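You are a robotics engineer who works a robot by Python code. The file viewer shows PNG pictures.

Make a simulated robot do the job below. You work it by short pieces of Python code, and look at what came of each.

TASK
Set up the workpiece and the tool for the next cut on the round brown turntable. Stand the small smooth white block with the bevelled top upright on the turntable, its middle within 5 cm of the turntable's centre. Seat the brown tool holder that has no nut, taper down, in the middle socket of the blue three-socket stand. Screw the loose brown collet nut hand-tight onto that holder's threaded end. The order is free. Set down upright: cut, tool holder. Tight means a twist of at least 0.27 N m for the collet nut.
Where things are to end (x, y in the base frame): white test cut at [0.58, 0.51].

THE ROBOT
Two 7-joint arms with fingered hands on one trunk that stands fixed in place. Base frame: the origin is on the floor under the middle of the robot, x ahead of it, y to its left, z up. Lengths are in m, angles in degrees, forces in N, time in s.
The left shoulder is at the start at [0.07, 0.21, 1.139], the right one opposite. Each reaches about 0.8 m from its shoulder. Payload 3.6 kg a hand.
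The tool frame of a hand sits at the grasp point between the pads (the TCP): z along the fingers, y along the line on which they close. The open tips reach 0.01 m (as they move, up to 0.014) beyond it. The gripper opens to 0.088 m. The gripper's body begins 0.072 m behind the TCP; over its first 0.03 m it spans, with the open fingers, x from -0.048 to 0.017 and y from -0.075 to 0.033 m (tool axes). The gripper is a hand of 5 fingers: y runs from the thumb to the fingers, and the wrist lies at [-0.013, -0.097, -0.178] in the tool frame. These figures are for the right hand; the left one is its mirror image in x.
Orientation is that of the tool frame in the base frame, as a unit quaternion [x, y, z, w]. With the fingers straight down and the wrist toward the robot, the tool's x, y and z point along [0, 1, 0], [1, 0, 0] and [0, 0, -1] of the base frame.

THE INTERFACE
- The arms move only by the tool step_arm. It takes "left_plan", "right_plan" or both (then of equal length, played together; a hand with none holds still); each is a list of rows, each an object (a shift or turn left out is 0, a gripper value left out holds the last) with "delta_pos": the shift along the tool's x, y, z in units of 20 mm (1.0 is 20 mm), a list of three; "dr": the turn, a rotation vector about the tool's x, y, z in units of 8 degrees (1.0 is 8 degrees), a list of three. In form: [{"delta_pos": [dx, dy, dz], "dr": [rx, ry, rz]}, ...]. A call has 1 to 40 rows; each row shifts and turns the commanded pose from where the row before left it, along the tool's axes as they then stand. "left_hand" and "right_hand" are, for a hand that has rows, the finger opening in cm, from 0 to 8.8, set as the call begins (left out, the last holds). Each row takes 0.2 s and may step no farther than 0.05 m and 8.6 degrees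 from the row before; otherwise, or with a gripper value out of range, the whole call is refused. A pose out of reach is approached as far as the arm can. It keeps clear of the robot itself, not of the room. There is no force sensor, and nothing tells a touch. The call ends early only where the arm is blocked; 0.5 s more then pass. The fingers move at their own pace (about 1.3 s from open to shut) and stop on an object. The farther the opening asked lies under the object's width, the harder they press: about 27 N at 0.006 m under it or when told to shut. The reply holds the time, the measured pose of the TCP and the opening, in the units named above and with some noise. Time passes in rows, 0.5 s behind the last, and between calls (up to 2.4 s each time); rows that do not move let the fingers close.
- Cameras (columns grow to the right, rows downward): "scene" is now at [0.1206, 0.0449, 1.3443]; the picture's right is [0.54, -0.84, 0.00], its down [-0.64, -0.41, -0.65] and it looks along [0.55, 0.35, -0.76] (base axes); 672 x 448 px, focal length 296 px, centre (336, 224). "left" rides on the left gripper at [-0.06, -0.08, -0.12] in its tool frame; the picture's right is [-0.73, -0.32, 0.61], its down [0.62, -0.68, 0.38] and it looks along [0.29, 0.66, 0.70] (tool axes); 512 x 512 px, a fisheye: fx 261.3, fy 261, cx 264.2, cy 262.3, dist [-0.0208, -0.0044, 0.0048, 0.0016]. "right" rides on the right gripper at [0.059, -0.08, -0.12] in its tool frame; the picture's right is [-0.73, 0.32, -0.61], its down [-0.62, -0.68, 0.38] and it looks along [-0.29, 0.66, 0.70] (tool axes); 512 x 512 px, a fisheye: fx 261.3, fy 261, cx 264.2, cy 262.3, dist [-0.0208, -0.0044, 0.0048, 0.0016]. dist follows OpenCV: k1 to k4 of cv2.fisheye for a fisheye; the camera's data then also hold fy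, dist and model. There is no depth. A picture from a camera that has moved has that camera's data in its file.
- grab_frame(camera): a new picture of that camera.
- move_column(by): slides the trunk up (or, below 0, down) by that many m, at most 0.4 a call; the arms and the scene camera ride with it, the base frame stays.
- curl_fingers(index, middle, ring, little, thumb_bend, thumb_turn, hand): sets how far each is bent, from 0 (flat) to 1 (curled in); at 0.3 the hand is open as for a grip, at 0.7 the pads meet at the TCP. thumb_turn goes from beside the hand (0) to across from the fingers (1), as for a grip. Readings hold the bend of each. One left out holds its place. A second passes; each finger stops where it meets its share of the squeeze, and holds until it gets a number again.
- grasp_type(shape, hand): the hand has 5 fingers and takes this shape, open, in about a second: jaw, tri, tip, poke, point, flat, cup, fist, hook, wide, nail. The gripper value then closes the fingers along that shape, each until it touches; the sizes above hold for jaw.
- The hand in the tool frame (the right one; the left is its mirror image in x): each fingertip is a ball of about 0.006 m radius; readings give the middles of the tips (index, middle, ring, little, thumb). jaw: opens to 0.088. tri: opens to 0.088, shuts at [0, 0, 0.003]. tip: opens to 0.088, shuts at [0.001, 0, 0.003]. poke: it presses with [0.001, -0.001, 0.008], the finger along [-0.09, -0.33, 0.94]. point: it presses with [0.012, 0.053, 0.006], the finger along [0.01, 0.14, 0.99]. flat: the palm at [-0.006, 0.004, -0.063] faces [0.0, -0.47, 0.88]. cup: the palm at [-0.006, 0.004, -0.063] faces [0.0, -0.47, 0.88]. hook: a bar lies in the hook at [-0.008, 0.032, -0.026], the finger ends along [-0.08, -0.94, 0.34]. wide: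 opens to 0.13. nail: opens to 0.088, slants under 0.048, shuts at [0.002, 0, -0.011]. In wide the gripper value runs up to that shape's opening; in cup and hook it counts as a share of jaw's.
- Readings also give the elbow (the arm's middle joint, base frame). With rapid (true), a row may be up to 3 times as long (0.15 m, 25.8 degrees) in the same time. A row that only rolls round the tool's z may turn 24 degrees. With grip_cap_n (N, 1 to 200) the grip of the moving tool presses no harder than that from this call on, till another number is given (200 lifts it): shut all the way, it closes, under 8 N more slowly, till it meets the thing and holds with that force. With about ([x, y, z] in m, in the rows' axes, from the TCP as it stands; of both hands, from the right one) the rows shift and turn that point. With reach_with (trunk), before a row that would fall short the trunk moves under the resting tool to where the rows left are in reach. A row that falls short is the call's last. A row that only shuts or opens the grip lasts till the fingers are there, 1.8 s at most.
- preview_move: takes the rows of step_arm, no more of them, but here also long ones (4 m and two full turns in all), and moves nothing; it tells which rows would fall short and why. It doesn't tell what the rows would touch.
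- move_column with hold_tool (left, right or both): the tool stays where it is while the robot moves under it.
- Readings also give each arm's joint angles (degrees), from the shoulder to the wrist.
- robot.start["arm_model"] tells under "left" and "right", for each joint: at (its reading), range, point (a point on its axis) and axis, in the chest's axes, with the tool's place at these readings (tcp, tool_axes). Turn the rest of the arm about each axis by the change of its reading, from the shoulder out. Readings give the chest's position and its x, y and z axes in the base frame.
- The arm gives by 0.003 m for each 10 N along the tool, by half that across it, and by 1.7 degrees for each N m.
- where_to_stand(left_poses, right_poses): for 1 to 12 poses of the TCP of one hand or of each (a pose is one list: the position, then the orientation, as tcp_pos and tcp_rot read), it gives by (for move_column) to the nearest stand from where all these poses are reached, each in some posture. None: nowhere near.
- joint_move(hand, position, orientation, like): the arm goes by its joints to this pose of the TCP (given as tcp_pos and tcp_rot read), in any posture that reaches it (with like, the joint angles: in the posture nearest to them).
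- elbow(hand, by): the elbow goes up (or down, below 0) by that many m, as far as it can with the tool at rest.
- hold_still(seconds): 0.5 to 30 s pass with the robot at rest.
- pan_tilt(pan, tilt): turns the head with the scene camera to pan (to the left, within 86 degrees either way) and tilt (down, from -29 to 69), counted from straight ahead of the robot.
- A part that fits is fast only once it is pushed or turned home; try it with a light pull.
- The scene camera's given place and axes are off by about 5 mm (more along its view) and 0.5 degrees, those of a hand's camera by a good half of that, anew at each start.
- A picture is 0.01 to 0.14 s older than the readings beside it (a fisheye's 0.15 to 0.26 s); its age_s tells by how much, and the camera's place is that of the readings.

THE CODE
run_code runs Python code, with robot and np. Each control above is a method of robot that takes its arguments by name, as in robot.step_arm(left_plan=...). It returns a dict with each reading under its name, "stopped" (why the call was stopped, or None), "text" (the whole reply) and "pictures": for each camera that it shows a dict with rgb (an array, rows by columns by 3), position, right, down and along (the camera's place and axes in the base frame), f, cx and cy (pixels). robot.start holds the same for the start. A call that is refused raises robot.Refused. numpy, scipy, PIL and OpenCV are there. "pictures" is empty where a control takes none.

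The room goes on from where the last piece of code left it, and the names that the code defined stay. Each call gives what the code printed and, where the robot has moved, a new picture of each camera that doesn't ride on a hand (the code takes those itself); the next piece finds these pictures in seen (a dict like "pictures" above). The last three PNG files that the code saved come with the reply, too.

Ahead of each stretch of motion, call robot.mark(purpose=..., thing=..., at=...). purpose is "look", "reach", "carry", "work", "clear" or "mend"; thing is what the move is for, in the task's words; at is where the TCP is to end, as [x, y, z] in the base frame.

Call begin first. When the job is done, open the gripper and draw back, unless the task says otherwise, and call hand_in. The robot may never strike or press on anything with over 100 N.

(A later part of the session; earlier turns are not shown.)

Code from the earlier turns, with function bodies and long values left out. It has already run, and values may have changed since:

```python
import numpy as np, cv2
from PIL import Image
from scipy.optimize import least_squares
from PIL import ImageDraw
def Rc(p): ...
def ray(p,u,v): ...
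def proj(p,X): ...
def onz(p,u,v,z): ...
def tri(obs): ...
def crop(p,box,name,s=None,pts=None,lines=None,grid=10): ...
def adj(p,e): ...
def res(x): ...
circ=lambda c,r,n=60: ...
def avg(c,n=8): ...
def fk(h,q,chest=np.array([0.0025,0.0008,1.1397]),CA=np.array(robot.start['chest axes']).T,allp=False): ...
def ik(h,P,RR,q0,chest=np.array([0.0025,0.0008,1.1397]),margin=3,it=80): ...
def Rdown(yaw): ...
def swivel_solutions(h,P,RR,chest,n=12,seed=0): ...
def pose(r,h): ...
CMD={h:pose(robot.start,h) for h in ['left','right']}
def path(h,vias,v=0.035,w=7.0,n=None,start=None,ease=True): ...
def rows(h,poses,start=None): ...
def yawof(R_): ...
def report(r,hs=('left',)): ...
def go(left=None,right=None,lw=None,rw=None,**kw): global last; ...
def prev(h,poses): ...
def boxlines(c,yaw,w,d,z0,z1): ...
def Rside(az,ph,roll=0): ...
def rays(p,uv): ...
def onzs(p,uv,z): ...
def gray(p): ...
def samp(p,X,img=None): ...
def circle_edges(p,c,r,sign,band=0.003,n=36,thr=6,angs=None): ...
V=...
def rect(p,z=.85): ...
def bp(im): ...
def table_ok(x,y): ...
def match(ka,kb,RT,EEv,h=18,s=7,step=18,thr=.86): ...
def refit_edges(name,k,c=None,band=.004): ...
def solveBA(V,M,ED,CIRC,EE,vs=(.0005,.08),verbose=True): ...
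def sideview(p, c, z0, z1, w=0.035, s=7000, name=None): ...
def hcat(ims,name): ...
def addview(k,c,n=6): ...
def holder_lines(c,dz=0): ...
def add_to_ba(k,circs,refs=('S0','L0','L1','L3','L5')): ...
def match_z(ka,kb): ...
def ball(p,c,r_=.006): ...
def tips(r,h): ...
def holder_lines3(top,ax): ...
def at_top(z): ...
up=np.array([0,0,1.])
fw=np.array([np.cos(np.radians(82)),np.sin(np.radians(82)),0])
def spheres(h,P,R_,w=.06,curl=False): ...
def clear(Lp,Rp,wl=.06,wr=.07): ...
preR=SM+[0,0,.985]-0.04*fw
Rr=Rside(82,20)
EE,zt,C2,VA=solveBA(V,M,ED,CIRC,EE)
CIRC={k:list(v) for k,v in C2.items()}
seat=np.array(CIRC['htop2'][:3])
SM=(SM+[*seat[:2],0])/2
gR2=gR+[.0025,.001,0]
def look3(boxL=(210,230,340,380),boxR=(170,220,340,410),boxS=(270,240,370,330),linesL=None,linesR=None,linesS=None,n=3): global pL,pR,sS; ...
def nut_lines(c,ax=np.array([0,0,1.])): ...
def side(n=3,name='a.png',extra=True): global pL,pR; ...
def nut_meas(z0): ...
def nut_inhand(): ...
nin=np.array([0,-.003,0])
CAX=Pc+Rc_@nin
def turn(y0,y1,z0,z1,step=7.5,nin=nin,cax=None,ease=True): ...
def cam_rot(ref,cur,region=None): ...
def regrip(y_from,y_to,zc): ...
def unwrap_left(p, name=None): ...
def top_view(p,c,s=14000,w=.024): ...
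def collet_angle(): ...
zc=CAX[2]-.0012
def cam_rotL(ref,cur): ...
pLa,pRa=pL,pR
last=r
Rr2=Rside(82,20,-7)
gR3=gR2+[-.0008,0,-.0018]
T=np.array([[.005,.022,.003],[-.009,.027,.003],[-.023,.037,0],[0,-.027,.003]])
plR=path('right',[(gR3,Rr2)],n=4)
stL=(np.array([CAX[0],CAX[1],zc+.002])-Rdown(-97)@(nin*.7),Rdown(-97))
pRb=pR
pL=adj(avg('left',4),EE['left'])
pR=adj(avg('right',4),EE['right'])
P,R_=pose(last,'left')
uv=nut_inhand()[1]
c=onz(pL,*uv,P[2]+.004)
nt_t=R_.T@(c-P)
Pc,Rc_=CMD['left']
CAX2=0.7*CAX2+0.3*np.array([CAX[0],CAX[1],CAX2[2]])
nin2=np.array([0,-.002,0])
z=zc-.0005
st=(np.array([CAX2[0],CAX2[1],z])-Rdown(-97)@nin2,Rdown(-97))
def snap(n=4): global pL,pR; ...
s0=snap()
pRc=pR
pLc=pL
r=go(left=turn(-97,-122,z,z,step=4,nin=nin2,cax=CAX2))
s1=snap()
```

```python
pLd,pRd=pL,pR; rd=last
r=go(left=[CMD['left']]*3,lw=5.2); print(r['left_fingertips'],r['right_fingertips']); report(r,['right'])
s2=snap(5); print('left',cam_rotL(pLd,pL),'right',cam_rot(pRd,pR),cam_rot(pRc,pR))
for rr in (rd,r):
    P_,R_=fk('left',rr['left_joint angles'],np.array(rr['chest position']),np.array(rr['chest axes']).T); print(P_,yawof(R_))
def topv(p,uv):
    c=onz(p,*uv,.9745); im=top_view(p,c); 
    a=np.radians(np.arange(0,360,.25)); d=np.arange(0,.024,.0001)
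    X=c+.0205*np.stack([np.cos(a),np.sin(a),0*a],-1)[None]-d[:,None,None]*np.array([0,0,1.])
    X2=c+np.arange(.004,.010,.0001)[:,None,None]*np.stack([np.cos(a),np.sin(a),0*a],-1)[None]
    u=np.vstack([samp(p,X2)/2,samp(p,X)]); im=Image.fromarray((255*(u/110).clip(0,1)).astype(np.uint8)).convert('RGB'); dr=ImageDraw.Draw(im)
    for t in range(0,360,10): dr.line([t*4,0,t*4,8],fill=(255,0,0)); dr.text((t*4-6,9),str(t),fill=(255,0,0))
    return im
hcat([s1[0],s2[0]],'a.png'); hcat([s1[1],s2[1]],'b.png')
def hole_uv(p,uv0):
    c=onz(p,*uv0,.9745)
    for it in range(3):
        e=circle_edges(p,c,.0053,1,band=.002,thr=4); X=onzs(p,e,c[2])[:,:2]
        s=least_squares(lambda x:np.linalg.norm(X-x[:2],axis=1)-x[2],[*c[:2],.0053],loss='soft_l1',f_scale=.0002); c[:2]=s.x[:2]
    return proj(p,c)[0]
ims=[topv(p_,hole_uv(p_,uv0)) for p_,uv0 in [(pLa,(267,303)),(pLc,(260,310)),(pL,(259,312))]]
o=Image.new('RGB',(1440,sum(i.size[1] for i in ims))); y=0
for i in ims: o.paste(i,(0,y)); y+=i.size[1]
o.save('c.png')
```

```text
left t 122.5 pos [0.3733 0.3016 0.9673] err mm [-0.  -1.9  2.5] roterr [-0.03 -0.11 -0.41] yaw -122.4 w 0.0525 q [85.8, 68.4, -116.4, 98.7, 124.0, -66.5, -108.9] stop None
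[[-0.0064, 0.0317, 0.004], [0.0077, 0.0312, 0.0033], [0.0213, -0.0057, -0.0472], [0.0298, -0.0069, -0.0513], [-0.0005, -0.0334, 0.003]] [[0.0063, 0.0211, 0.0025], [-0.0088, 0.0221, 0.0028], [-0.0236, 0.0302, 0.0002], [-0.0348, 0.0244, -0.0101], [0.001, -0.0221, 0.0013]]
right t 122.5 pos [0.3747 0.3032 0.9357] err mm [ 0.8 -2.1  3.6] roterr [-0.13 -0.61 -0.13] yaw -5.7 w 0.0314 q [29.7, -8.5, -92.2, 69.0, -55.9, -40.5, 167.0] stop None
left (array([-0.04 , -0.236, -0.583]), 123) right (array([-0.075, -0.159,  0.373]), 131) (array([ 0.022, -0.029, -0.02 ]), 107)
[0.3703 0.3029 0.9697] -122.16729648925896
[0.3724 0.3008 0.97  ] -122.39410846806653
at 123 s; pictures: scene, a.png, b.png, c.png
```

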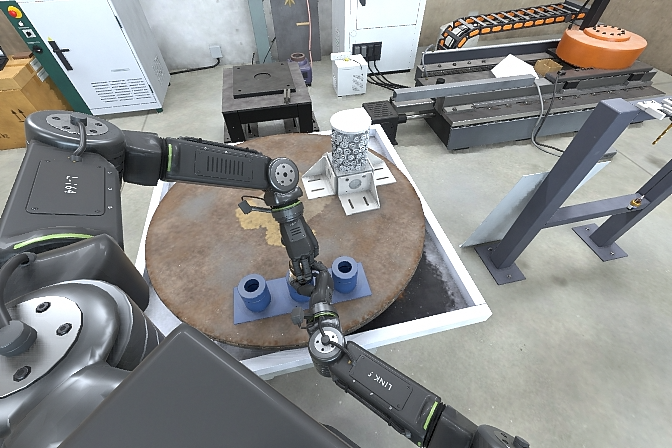

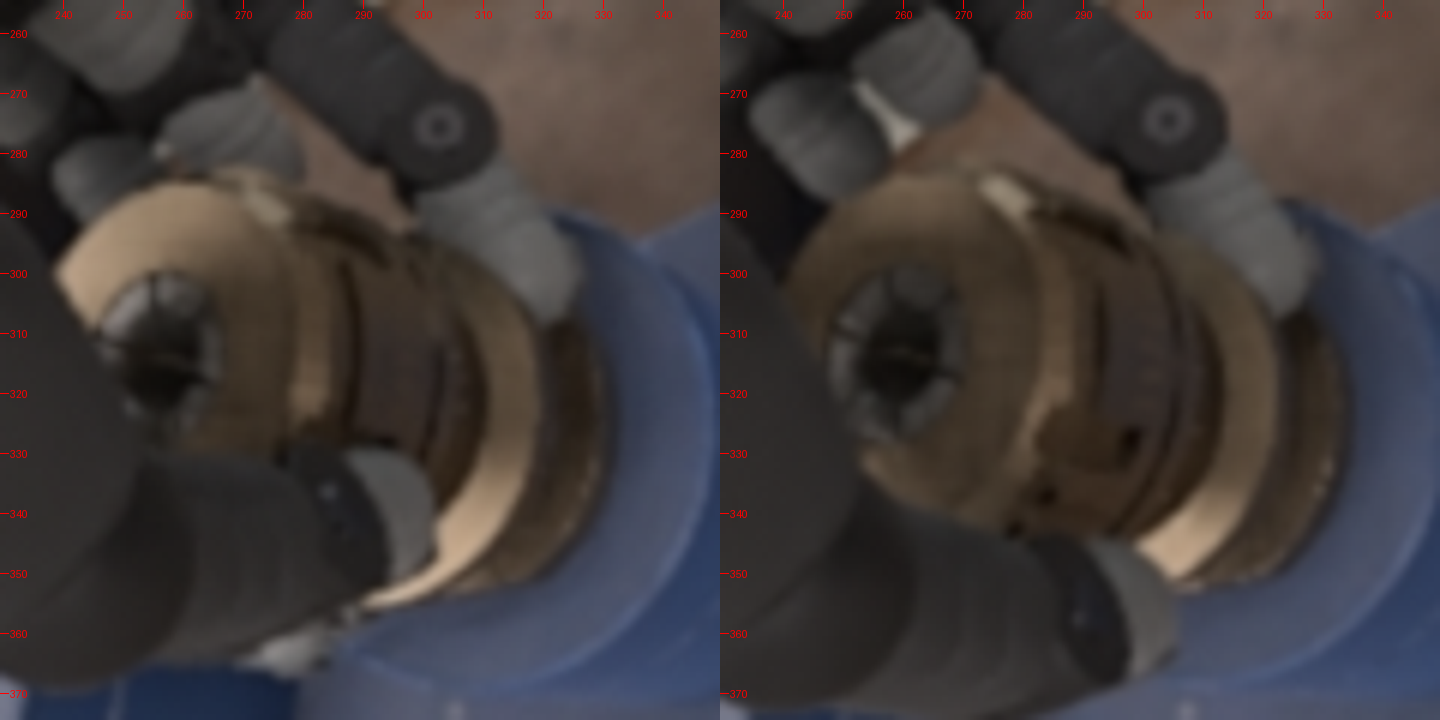

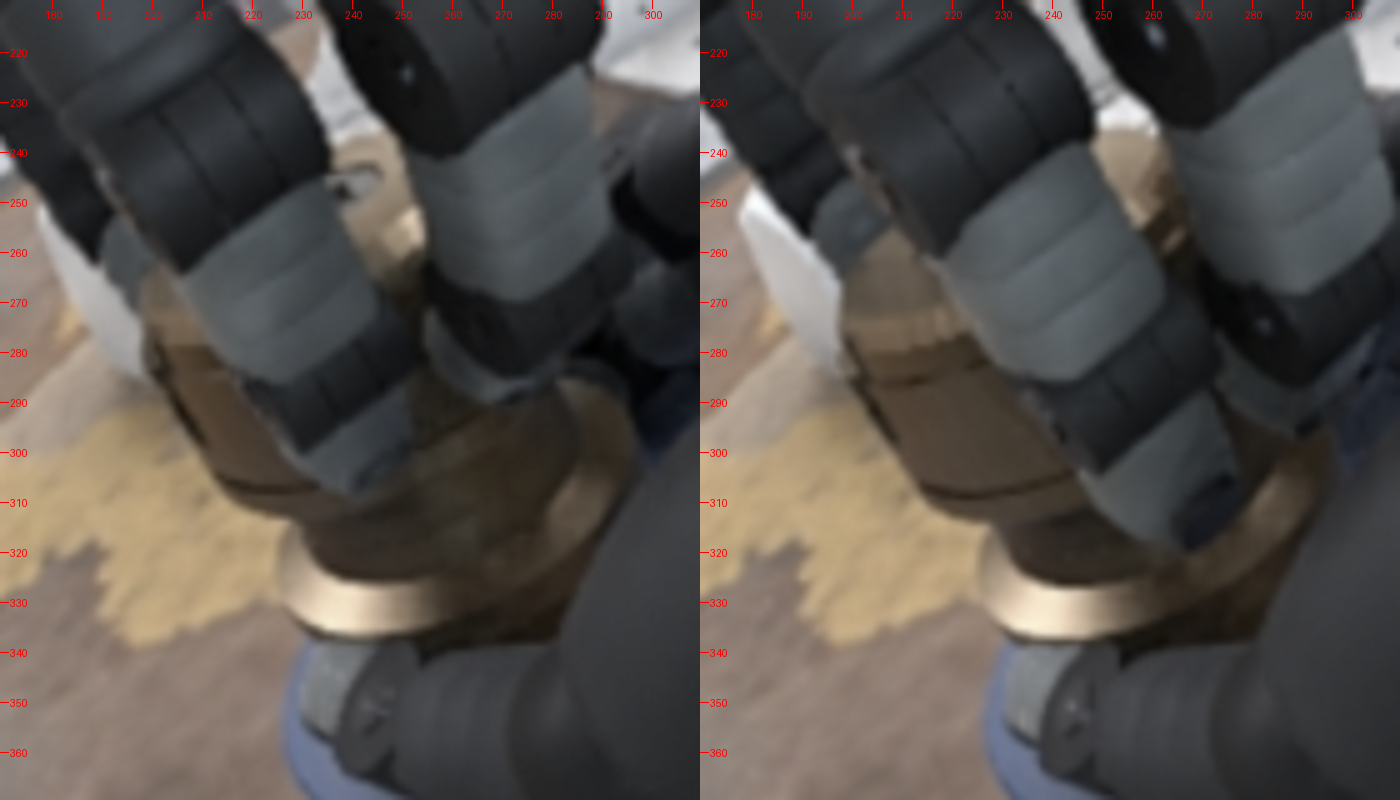

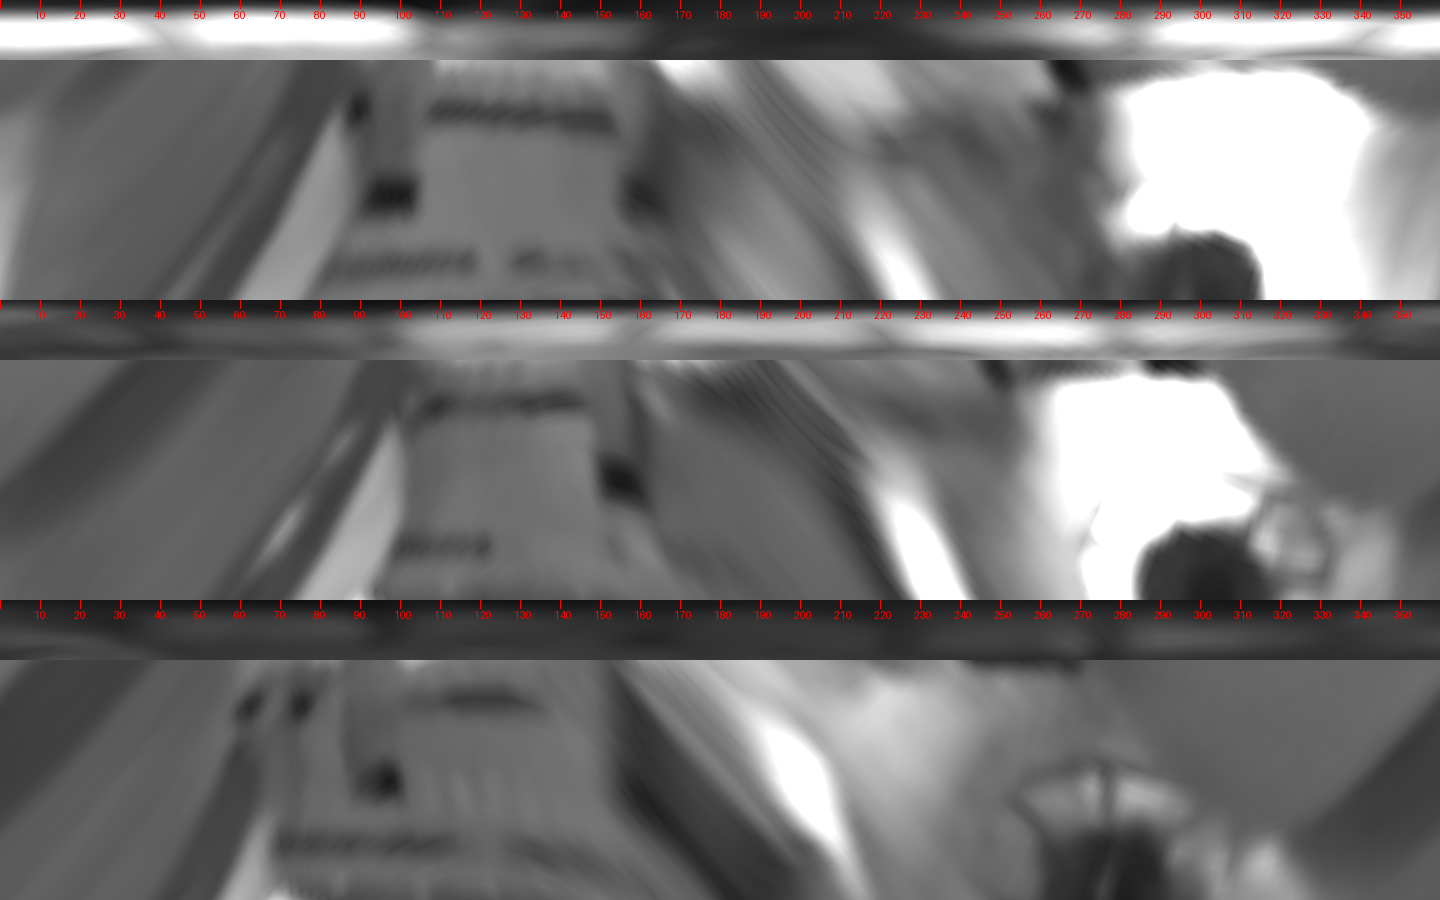

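```python
P,R_=pose(last,'left'); uv=hole_uv(pL,(259,312))
pLn=dict(pL); c=onz(pL,*uv,P[2]+.006); nt_t=R_.T@(c-P); print(uv,nt_t)
Pc,Rc_=CMD['left']
CAX3=Pc+Rc_@np.array([nt_t[0],nt_t[1],0]); print(CAX3,CAX2,CAX)
nin3=np.array([-.0025,-.003,0]); z=zc-.001
st=(np.array([CAX3[0],CAX3[1],z])-Rdown(-122)@nin3,Rdown(-122)); print(Rc_.T@(st[0]-Pc))
robot.mark(purpose='work',thing='brown collet nut (tighten)',at=CAX3.tolist())
r=go(left=[st]*5,lw=1.8,grip_cap_n=200); print(r['left_fingertips'],r['right_fingertips'])
s0=snap(); pRc=pR; pLc=pL
r=go(left=turn(-122,-146,z,z,step=3.5,nin=nin3,cax=CAX3)); yaw=-146
print(r['left_fingertips'],r['right_fingertips']); report(r,['right'])
s1=snap(5); print(cam_rot(pRc,pR))
hcat([s0[0],s1[0]],'a.png'); hcat([s0[1],s1[1]],'b.png')
```

```text
[259.5493 313.7433] [ 0.0035 -0.0034 -0.006 ]
[0.3781 0.3046 0.9648] [0.3744 0.3052 0.9673] [0.3744 0.3027 0.9665]
[ 0.006  -0.0004  0.0005]
left t 124.1 pos [0.3791 0.3001 0.967 ] err mm [ 0.5 -0.6  2.7] roterr [ 0.    0.   -0.41] yaw -122.4 w 0.0289 q [85.5, 67.4, -116.1, 97.7, 124.3, -66.6, -108.8] stop None
[[-0.008, 0.0225, 0.0021], [0.0076, 0.0215, 0.0016], [0.0198, -0.0057, -0.0514], [0.0301, -0.007, -0.0568], [-0.0021, -0.0251, 0.0026]] [[0.0063, 0.0211, 0.0025], [-0.0088, 0.0221, 0.0028], [-0.0236, 0.0302, 0.0002], [-0.0348, 0.0244, -0.0101], [0.001, -0.0221, 0.0013]]
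left t 126.3 pos [0.3758 0.2998 0.9666] err mm [-1.2 -1.   2.3] roterr [-0.05 -0.1   0.46] yaw -145.5 w 0.0269 q [85.2, 60.9, -116.0, 94.7, 119.9, -77.0, -123.2] stop None
[[-0.0094, 0.0214, 0.0032], [0.008, 0.0207, 0.0025], [0.0205, -0.0036, -0.0549], [0.0309, -0.0044, -0.0589], [-0.0064, -0.0259, 0.0029]] [[0.0063, 0.0211, 0.0025], [-0.0088, 0.0221, 0.0028], [-0.0236, 0.0302, 0.0002], [-0.0348, 0.0244, -0.0101], [0.001, -0.0221, 0.0013]]
right t 126.3 pos [0.375  0.3034 0.9359] err mm [ 1.1 -1.9  3.8] roterr [ 0.05 -0.77 -0.62] yaw -6.2 w 0.0314 q [29.2, -8.9, -92.3, 67.8, -57.4, -40.7, 168.4] stop None
(array([ 0.055, -0.157, -0.478]), 95)
at 126 s; pictures: scene, a.png, b.png
```

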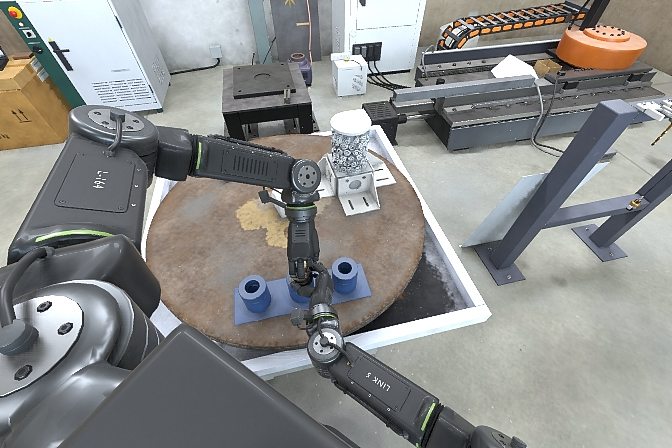

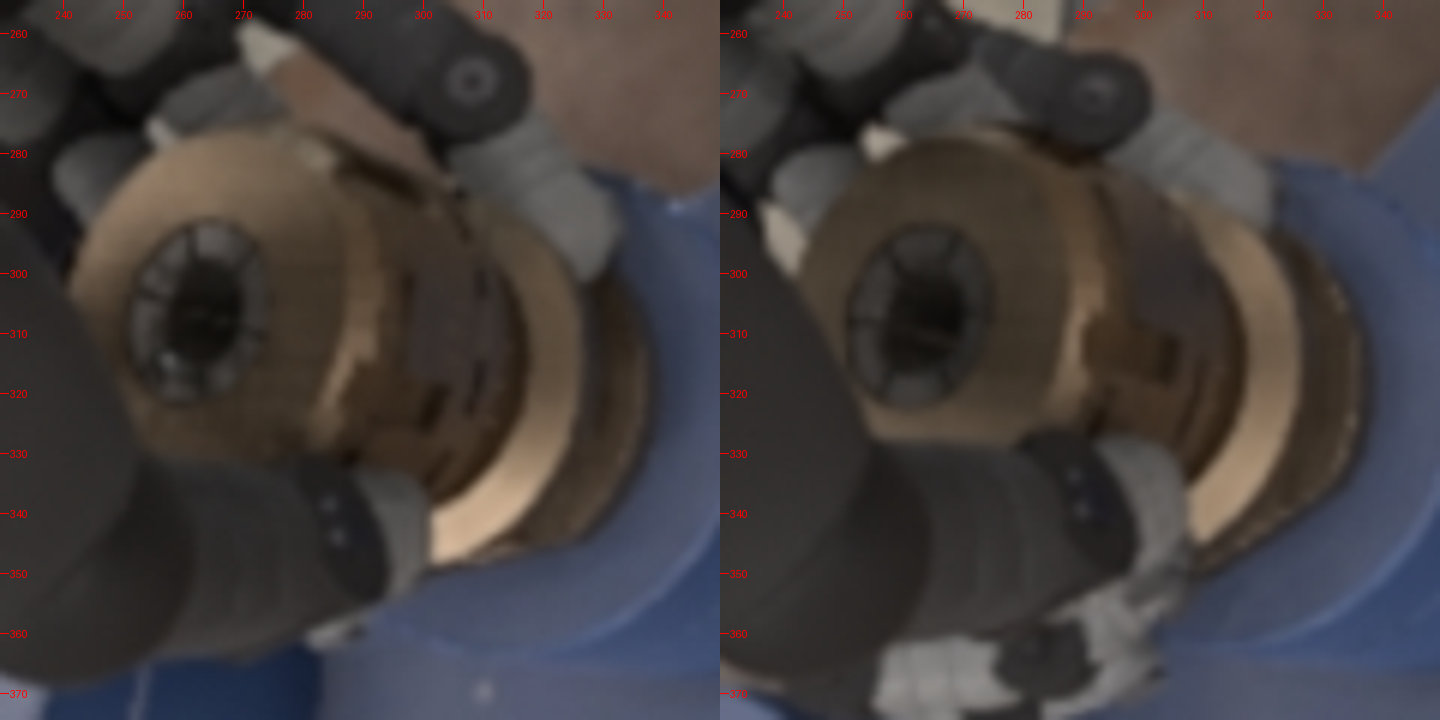

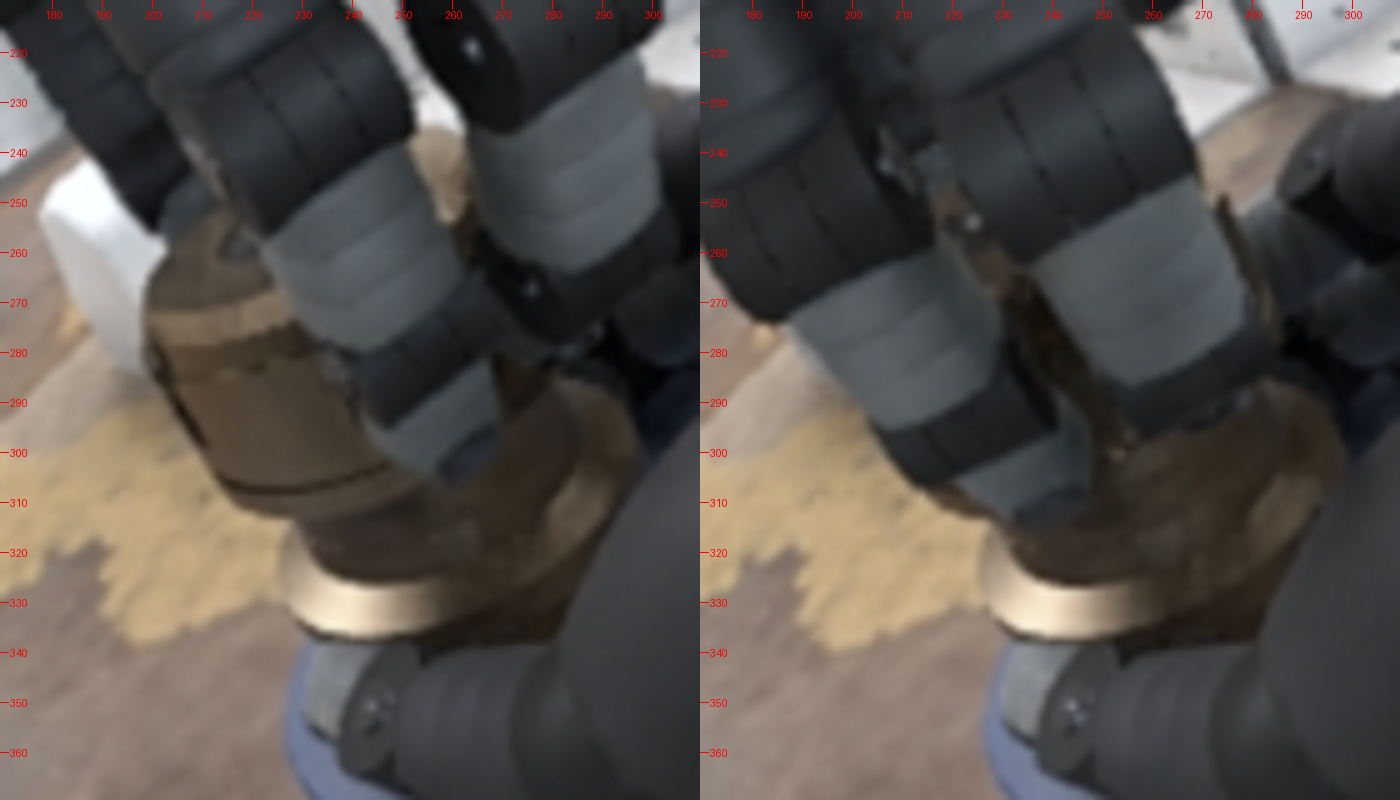

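```python
pLd,pRd=pL,pR; rd=last
robot.mark(purpose='clear',thing='brown collet nut',at=[.38,.36,1.09])
r=go(left=[CMD['left']]*3,lw=6.0); print(r['left_fingertips'],r['right_fingertips']); report(r,['right'])
s2=snap(5); print('left',cam_rotL(pLd,pL),'right',cam_rot(pRd,pR))
ims=[topv(p_,hole_uv(p_,uv0)) for p_,uv0 in [(pLc,(262.5,306)),(pLd,(262.5,307)),(pL,(264,306))]]
o=Image.new('RGB',(1440,sum(i.size[1] for i in ims))); y=0
for i in ims: o.paste(i,(0,y)); y+=i.size[1]
o.save('c.png'); hcat([s1[0],s2[0]],'a.png')
```

```text
left t 128.0 pos [0.3756 0.2994 0.9669] err mm [-1.4 -1.4  2.6] roterr [ 0.15 -0.21 -0.21] yaw -146.2 w 0.0594 q [85.3, 60.8, -116.1, 94.8, 119.6, -77.2, -123.4] stop None
[[-0.0087, 0.0362, 0.0029], [0.0085, 0.0366, 0.0034], [0.0214, -0.0057, -0.047], [0.0298, -0.0073, -0.0526], [-0.0003, -0.0369, 0.0023]] [[0.0063, 0.0211, 0.0025], [-0.0088, 0.0221, 0.0028], [-0.0236, 0.0302, 0.0002], [-0.0348, 0.0244, -0.0101], [0.001, -0.0221, 0.0013]]
right t 128.0 pos [0.3747 0.3034 0.9359] err mm [ 0.8 -1.9  3.8] roterr [ 0.17 -0.6  -0.29] yaw -5.9 w 0.0314 q [29.4, -8.9, -92.3, 67.8, -57.0, -40.4, 168.3] stop None
left (array([ 0.113, -0.161, -0.678]), 90) right (array([-0.096,  0.153,  0.248]), 125)
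at 128 s; pictures: scene, c.png, a.png
```

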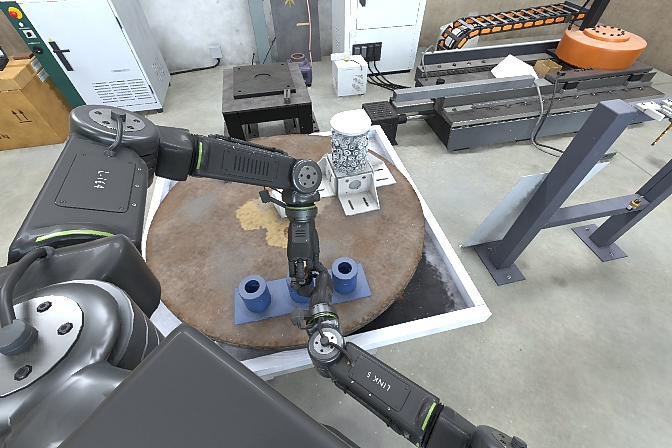

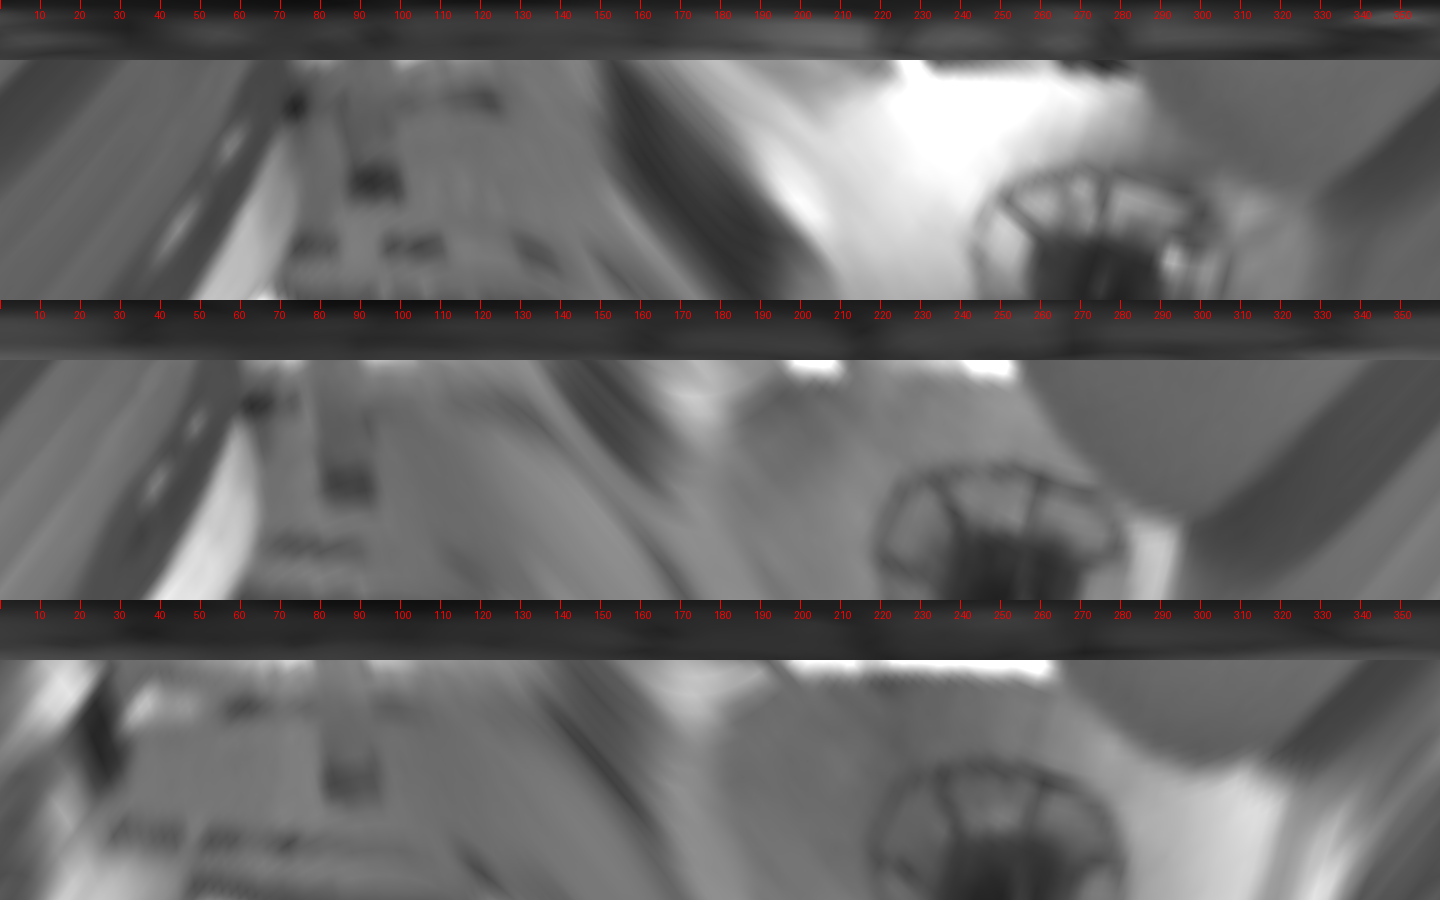

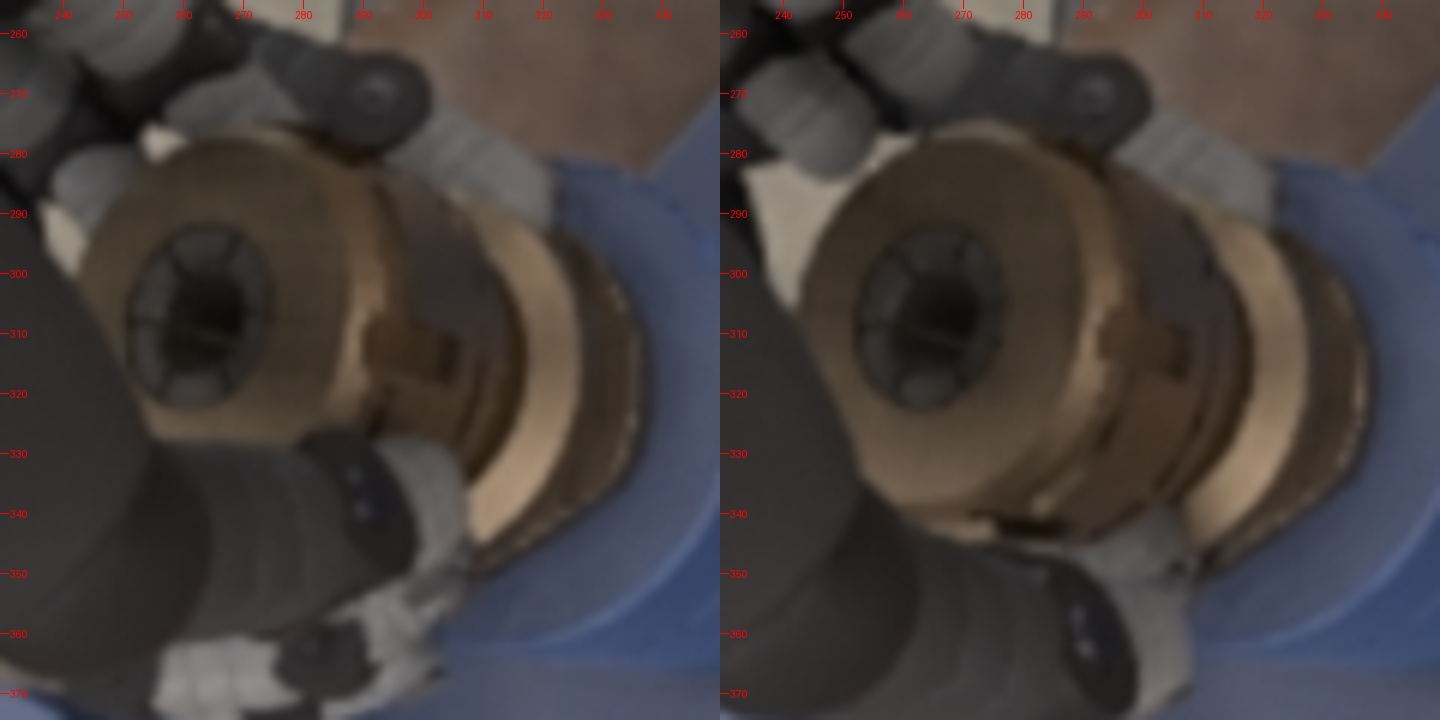

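```python
Pc,Rc_=CMD['left']
plL=path('left',[(Pc+[-.001,.001,.04],Rc_),(np.array([.39,.35,1.07]),Rdown(-125)),(np.array([.40,.41,1.11]),Rdown(-100))],v=.025,w=6)
plR=[CMD['right']]*len(plL)
pv=robot.preview_move(left_plan=rows('left',plL)); print(pv['text'][:80],len(plL))
assert 'every row is in reach' in pv['text']
robot.mark(purpose='clear',thing='brown collet nut and tool holder',at=plL[-1][0].tolist())
r=go(left=plL,right=plR,rw=7.4); print(r['right_fingertips'])
pR=adj(avg('right',5),EE['right']); pL=adj(avg('left',5),EE['left']); sS=adj(avg('scene',5),EE['scene'])
hcat([sideview(pR,seat,.895,.99,s=9000,w=.045),sideview(pL,seat,.88,1.0,s=7000,w=.045)],'a.png')
crop(sS,(270,235,340,310),'b.png',s=13,lines=[circ(seat,.009),circ(CIRC['sockM'][:3],.031)])
Image.fromarray(pL['rgb']).resize((1024,1024),Image.BICUBIC).save('c.png')
```

```text
every row is in reach
left fingertips at the last pose, as now bent (base frame) 12
left t 131.1 pos [0.4006 0.4074 1.1116] err mm [ 0.6 -2.6  1.6] roterr [ 0.09 -0.24 -0.21] yaw -100.2 w 0.0591 q [132.8, 79.1, -144.8, 91.6, 134.4, -81.1, -99.4] stop None
right t 131.1 pos [0.3746 0.3037 0.9307] err mm [ 0.7 -1.6 -1.4] roterr [-0.04  0.04 -0.07] yaw -5.7 w 0.0757 q [29.4, -8.5, -92.0, 68.6, -55.6, -40.0, 167.2] stop None
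[[0.0051, 0.043, 0.0029], [-0.0088, 0.0432, 0.0037], [-0.0235, 0.044, -0.0003], [-0.0359, 0.0428, -0.0133], [-0.0001, -0.0447, 0.0028]]
at 131 s; pictures: scene, a.png, b.png, c.png
```

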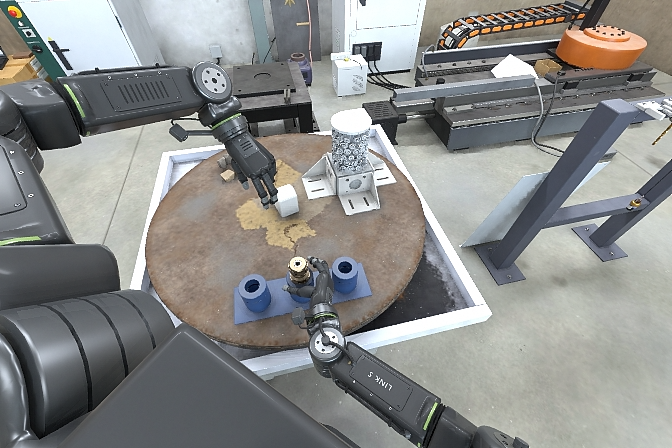

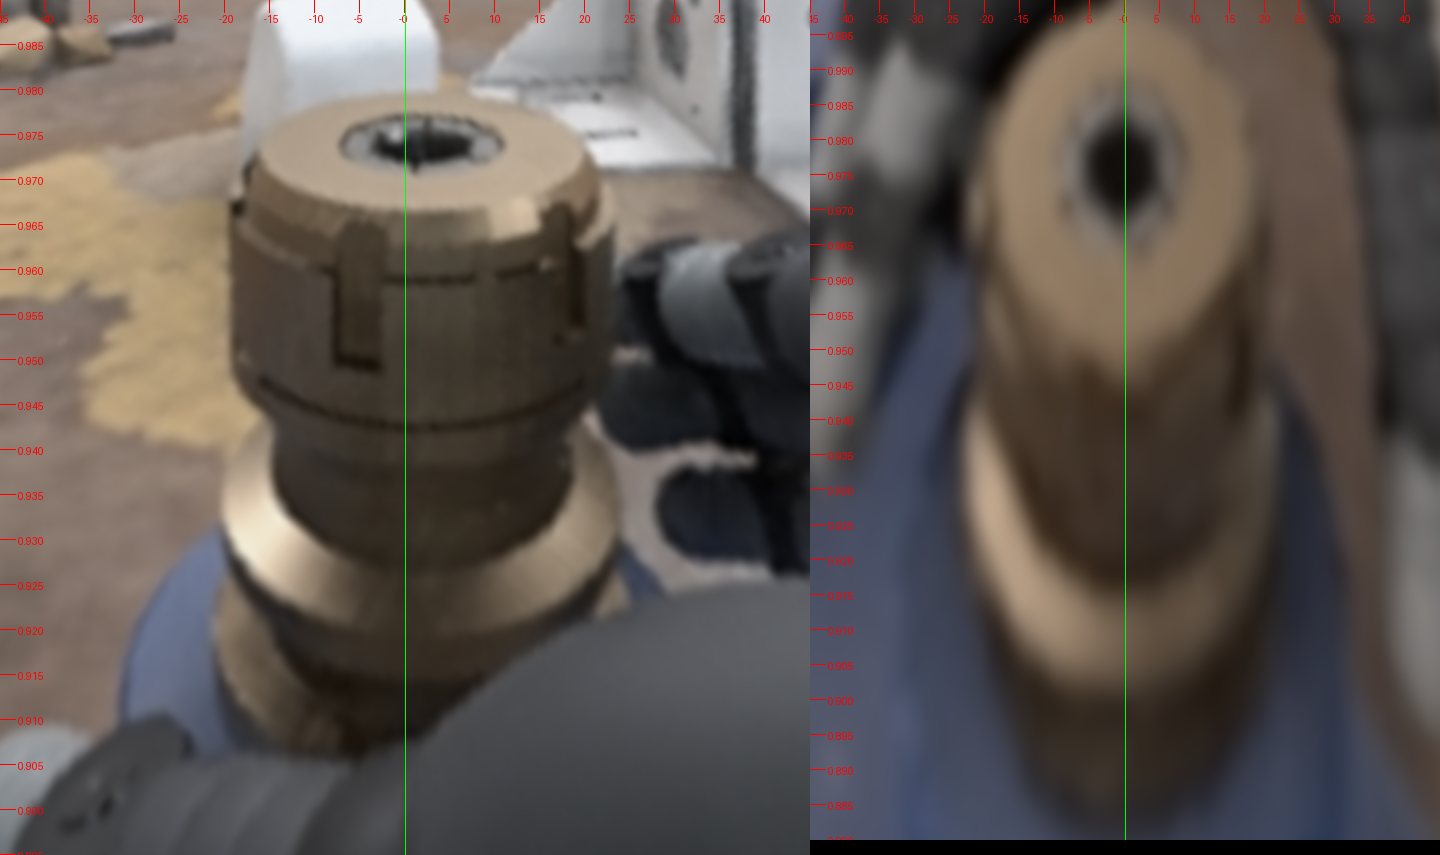

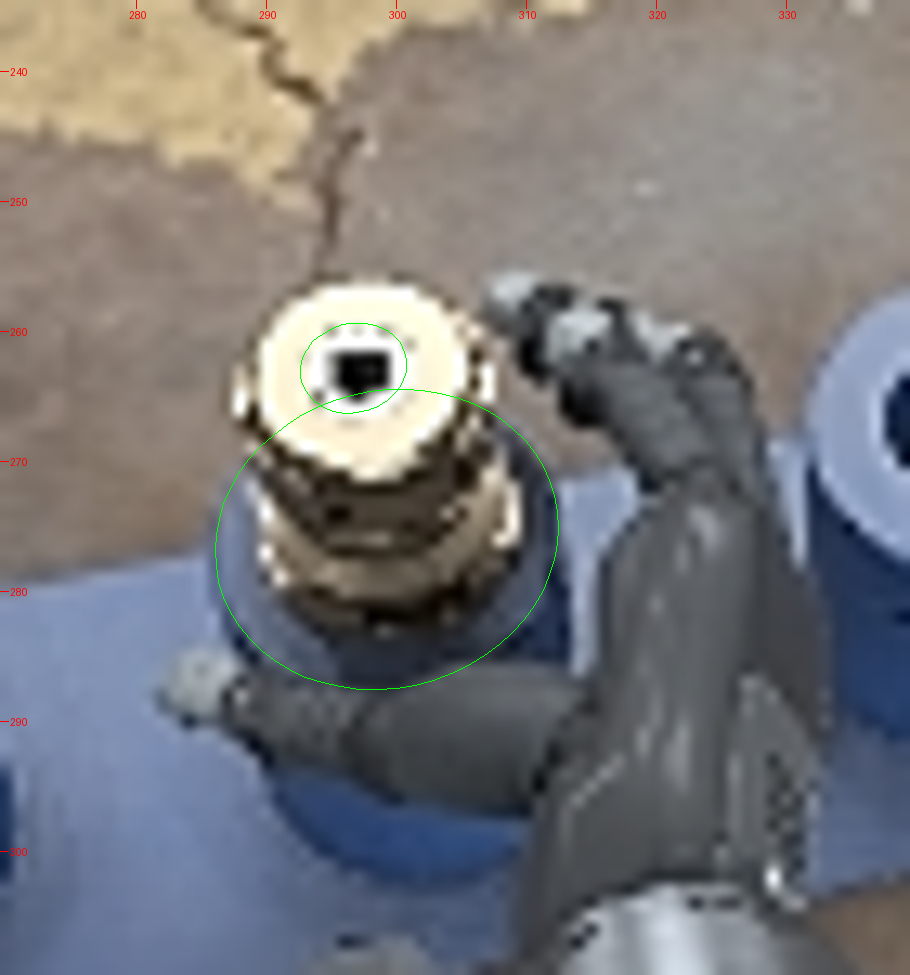

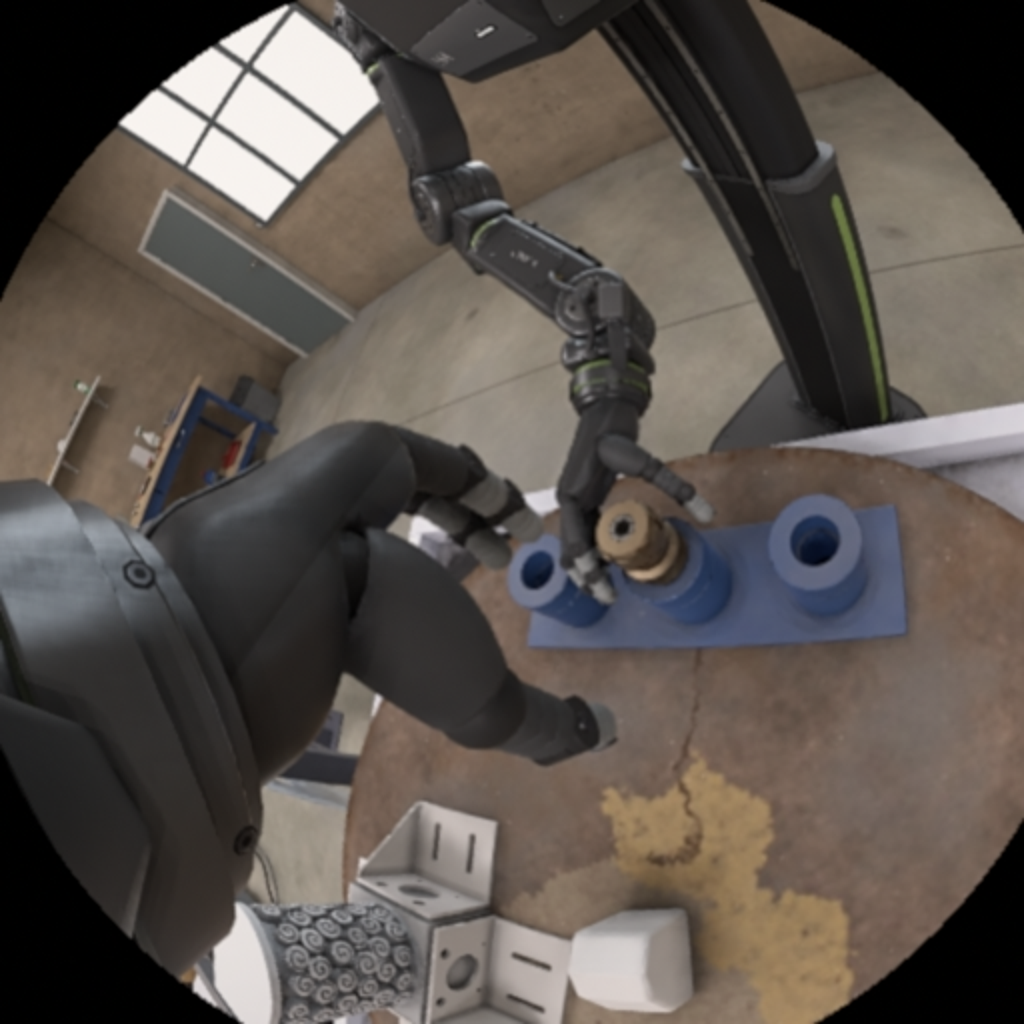

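```python
Pc,Rc_=CMD['right']
plR=path('right',[(Pc-.012*fw+[0,0,.025],Rc_),(preR+[0,0,.005],Rr),(np.array([.37,.17,1.06]),Rside(83,32)),(np.array([.39,.10,1.10]),Rside(84,40))],v=.025,w=5)
pv=robot.preview_move(right_plan=rows('right',plR)); print(pv['text'][:80],len(plR))
assert 'every row is in reach' in pv['text']
robot.mark(purpose='clear',thing='brown tool holder',at=plR[-1][0].tolist())
r=go(right=plR)
pR=adj(avg('right',5),EE['right']); pL=adj(avg('left',5),EE['left']); sS=adj(avg('scene',5),EE['scene'])
crop(sS,(200,100,420,340),'a.png',s=5,lines=[circ([.58,.51,zt],.05),circ(seat,.009)]+[circ(CIRC[k][:3],.0168) for k in ['sockL','sockR']])
crop(pL,(260,420,380,512),'b.png',s=9,lines=[circ([.58,.51,zt],.05)])
Image.fromarray(pR['rgb']).resize((1024,1024),Image.BICUBIC).save('c.png')
```

```text
every row is in reach
right fingertips at the last pose, as now bent (base frame 13
right t 134.2 pos [0.3891 0.0985 1.1008] err mm [-0.9 -1.5  0.8] roterr [-0.14 -0.09 -0.13] yaw -6.1 w 0.0757 q [50.8, 26.4, -80.4, 133.4, 7.2, -74.4, 122.6] stop None
at 134 s; pictures: scene, a.png, b.png, c.png
```

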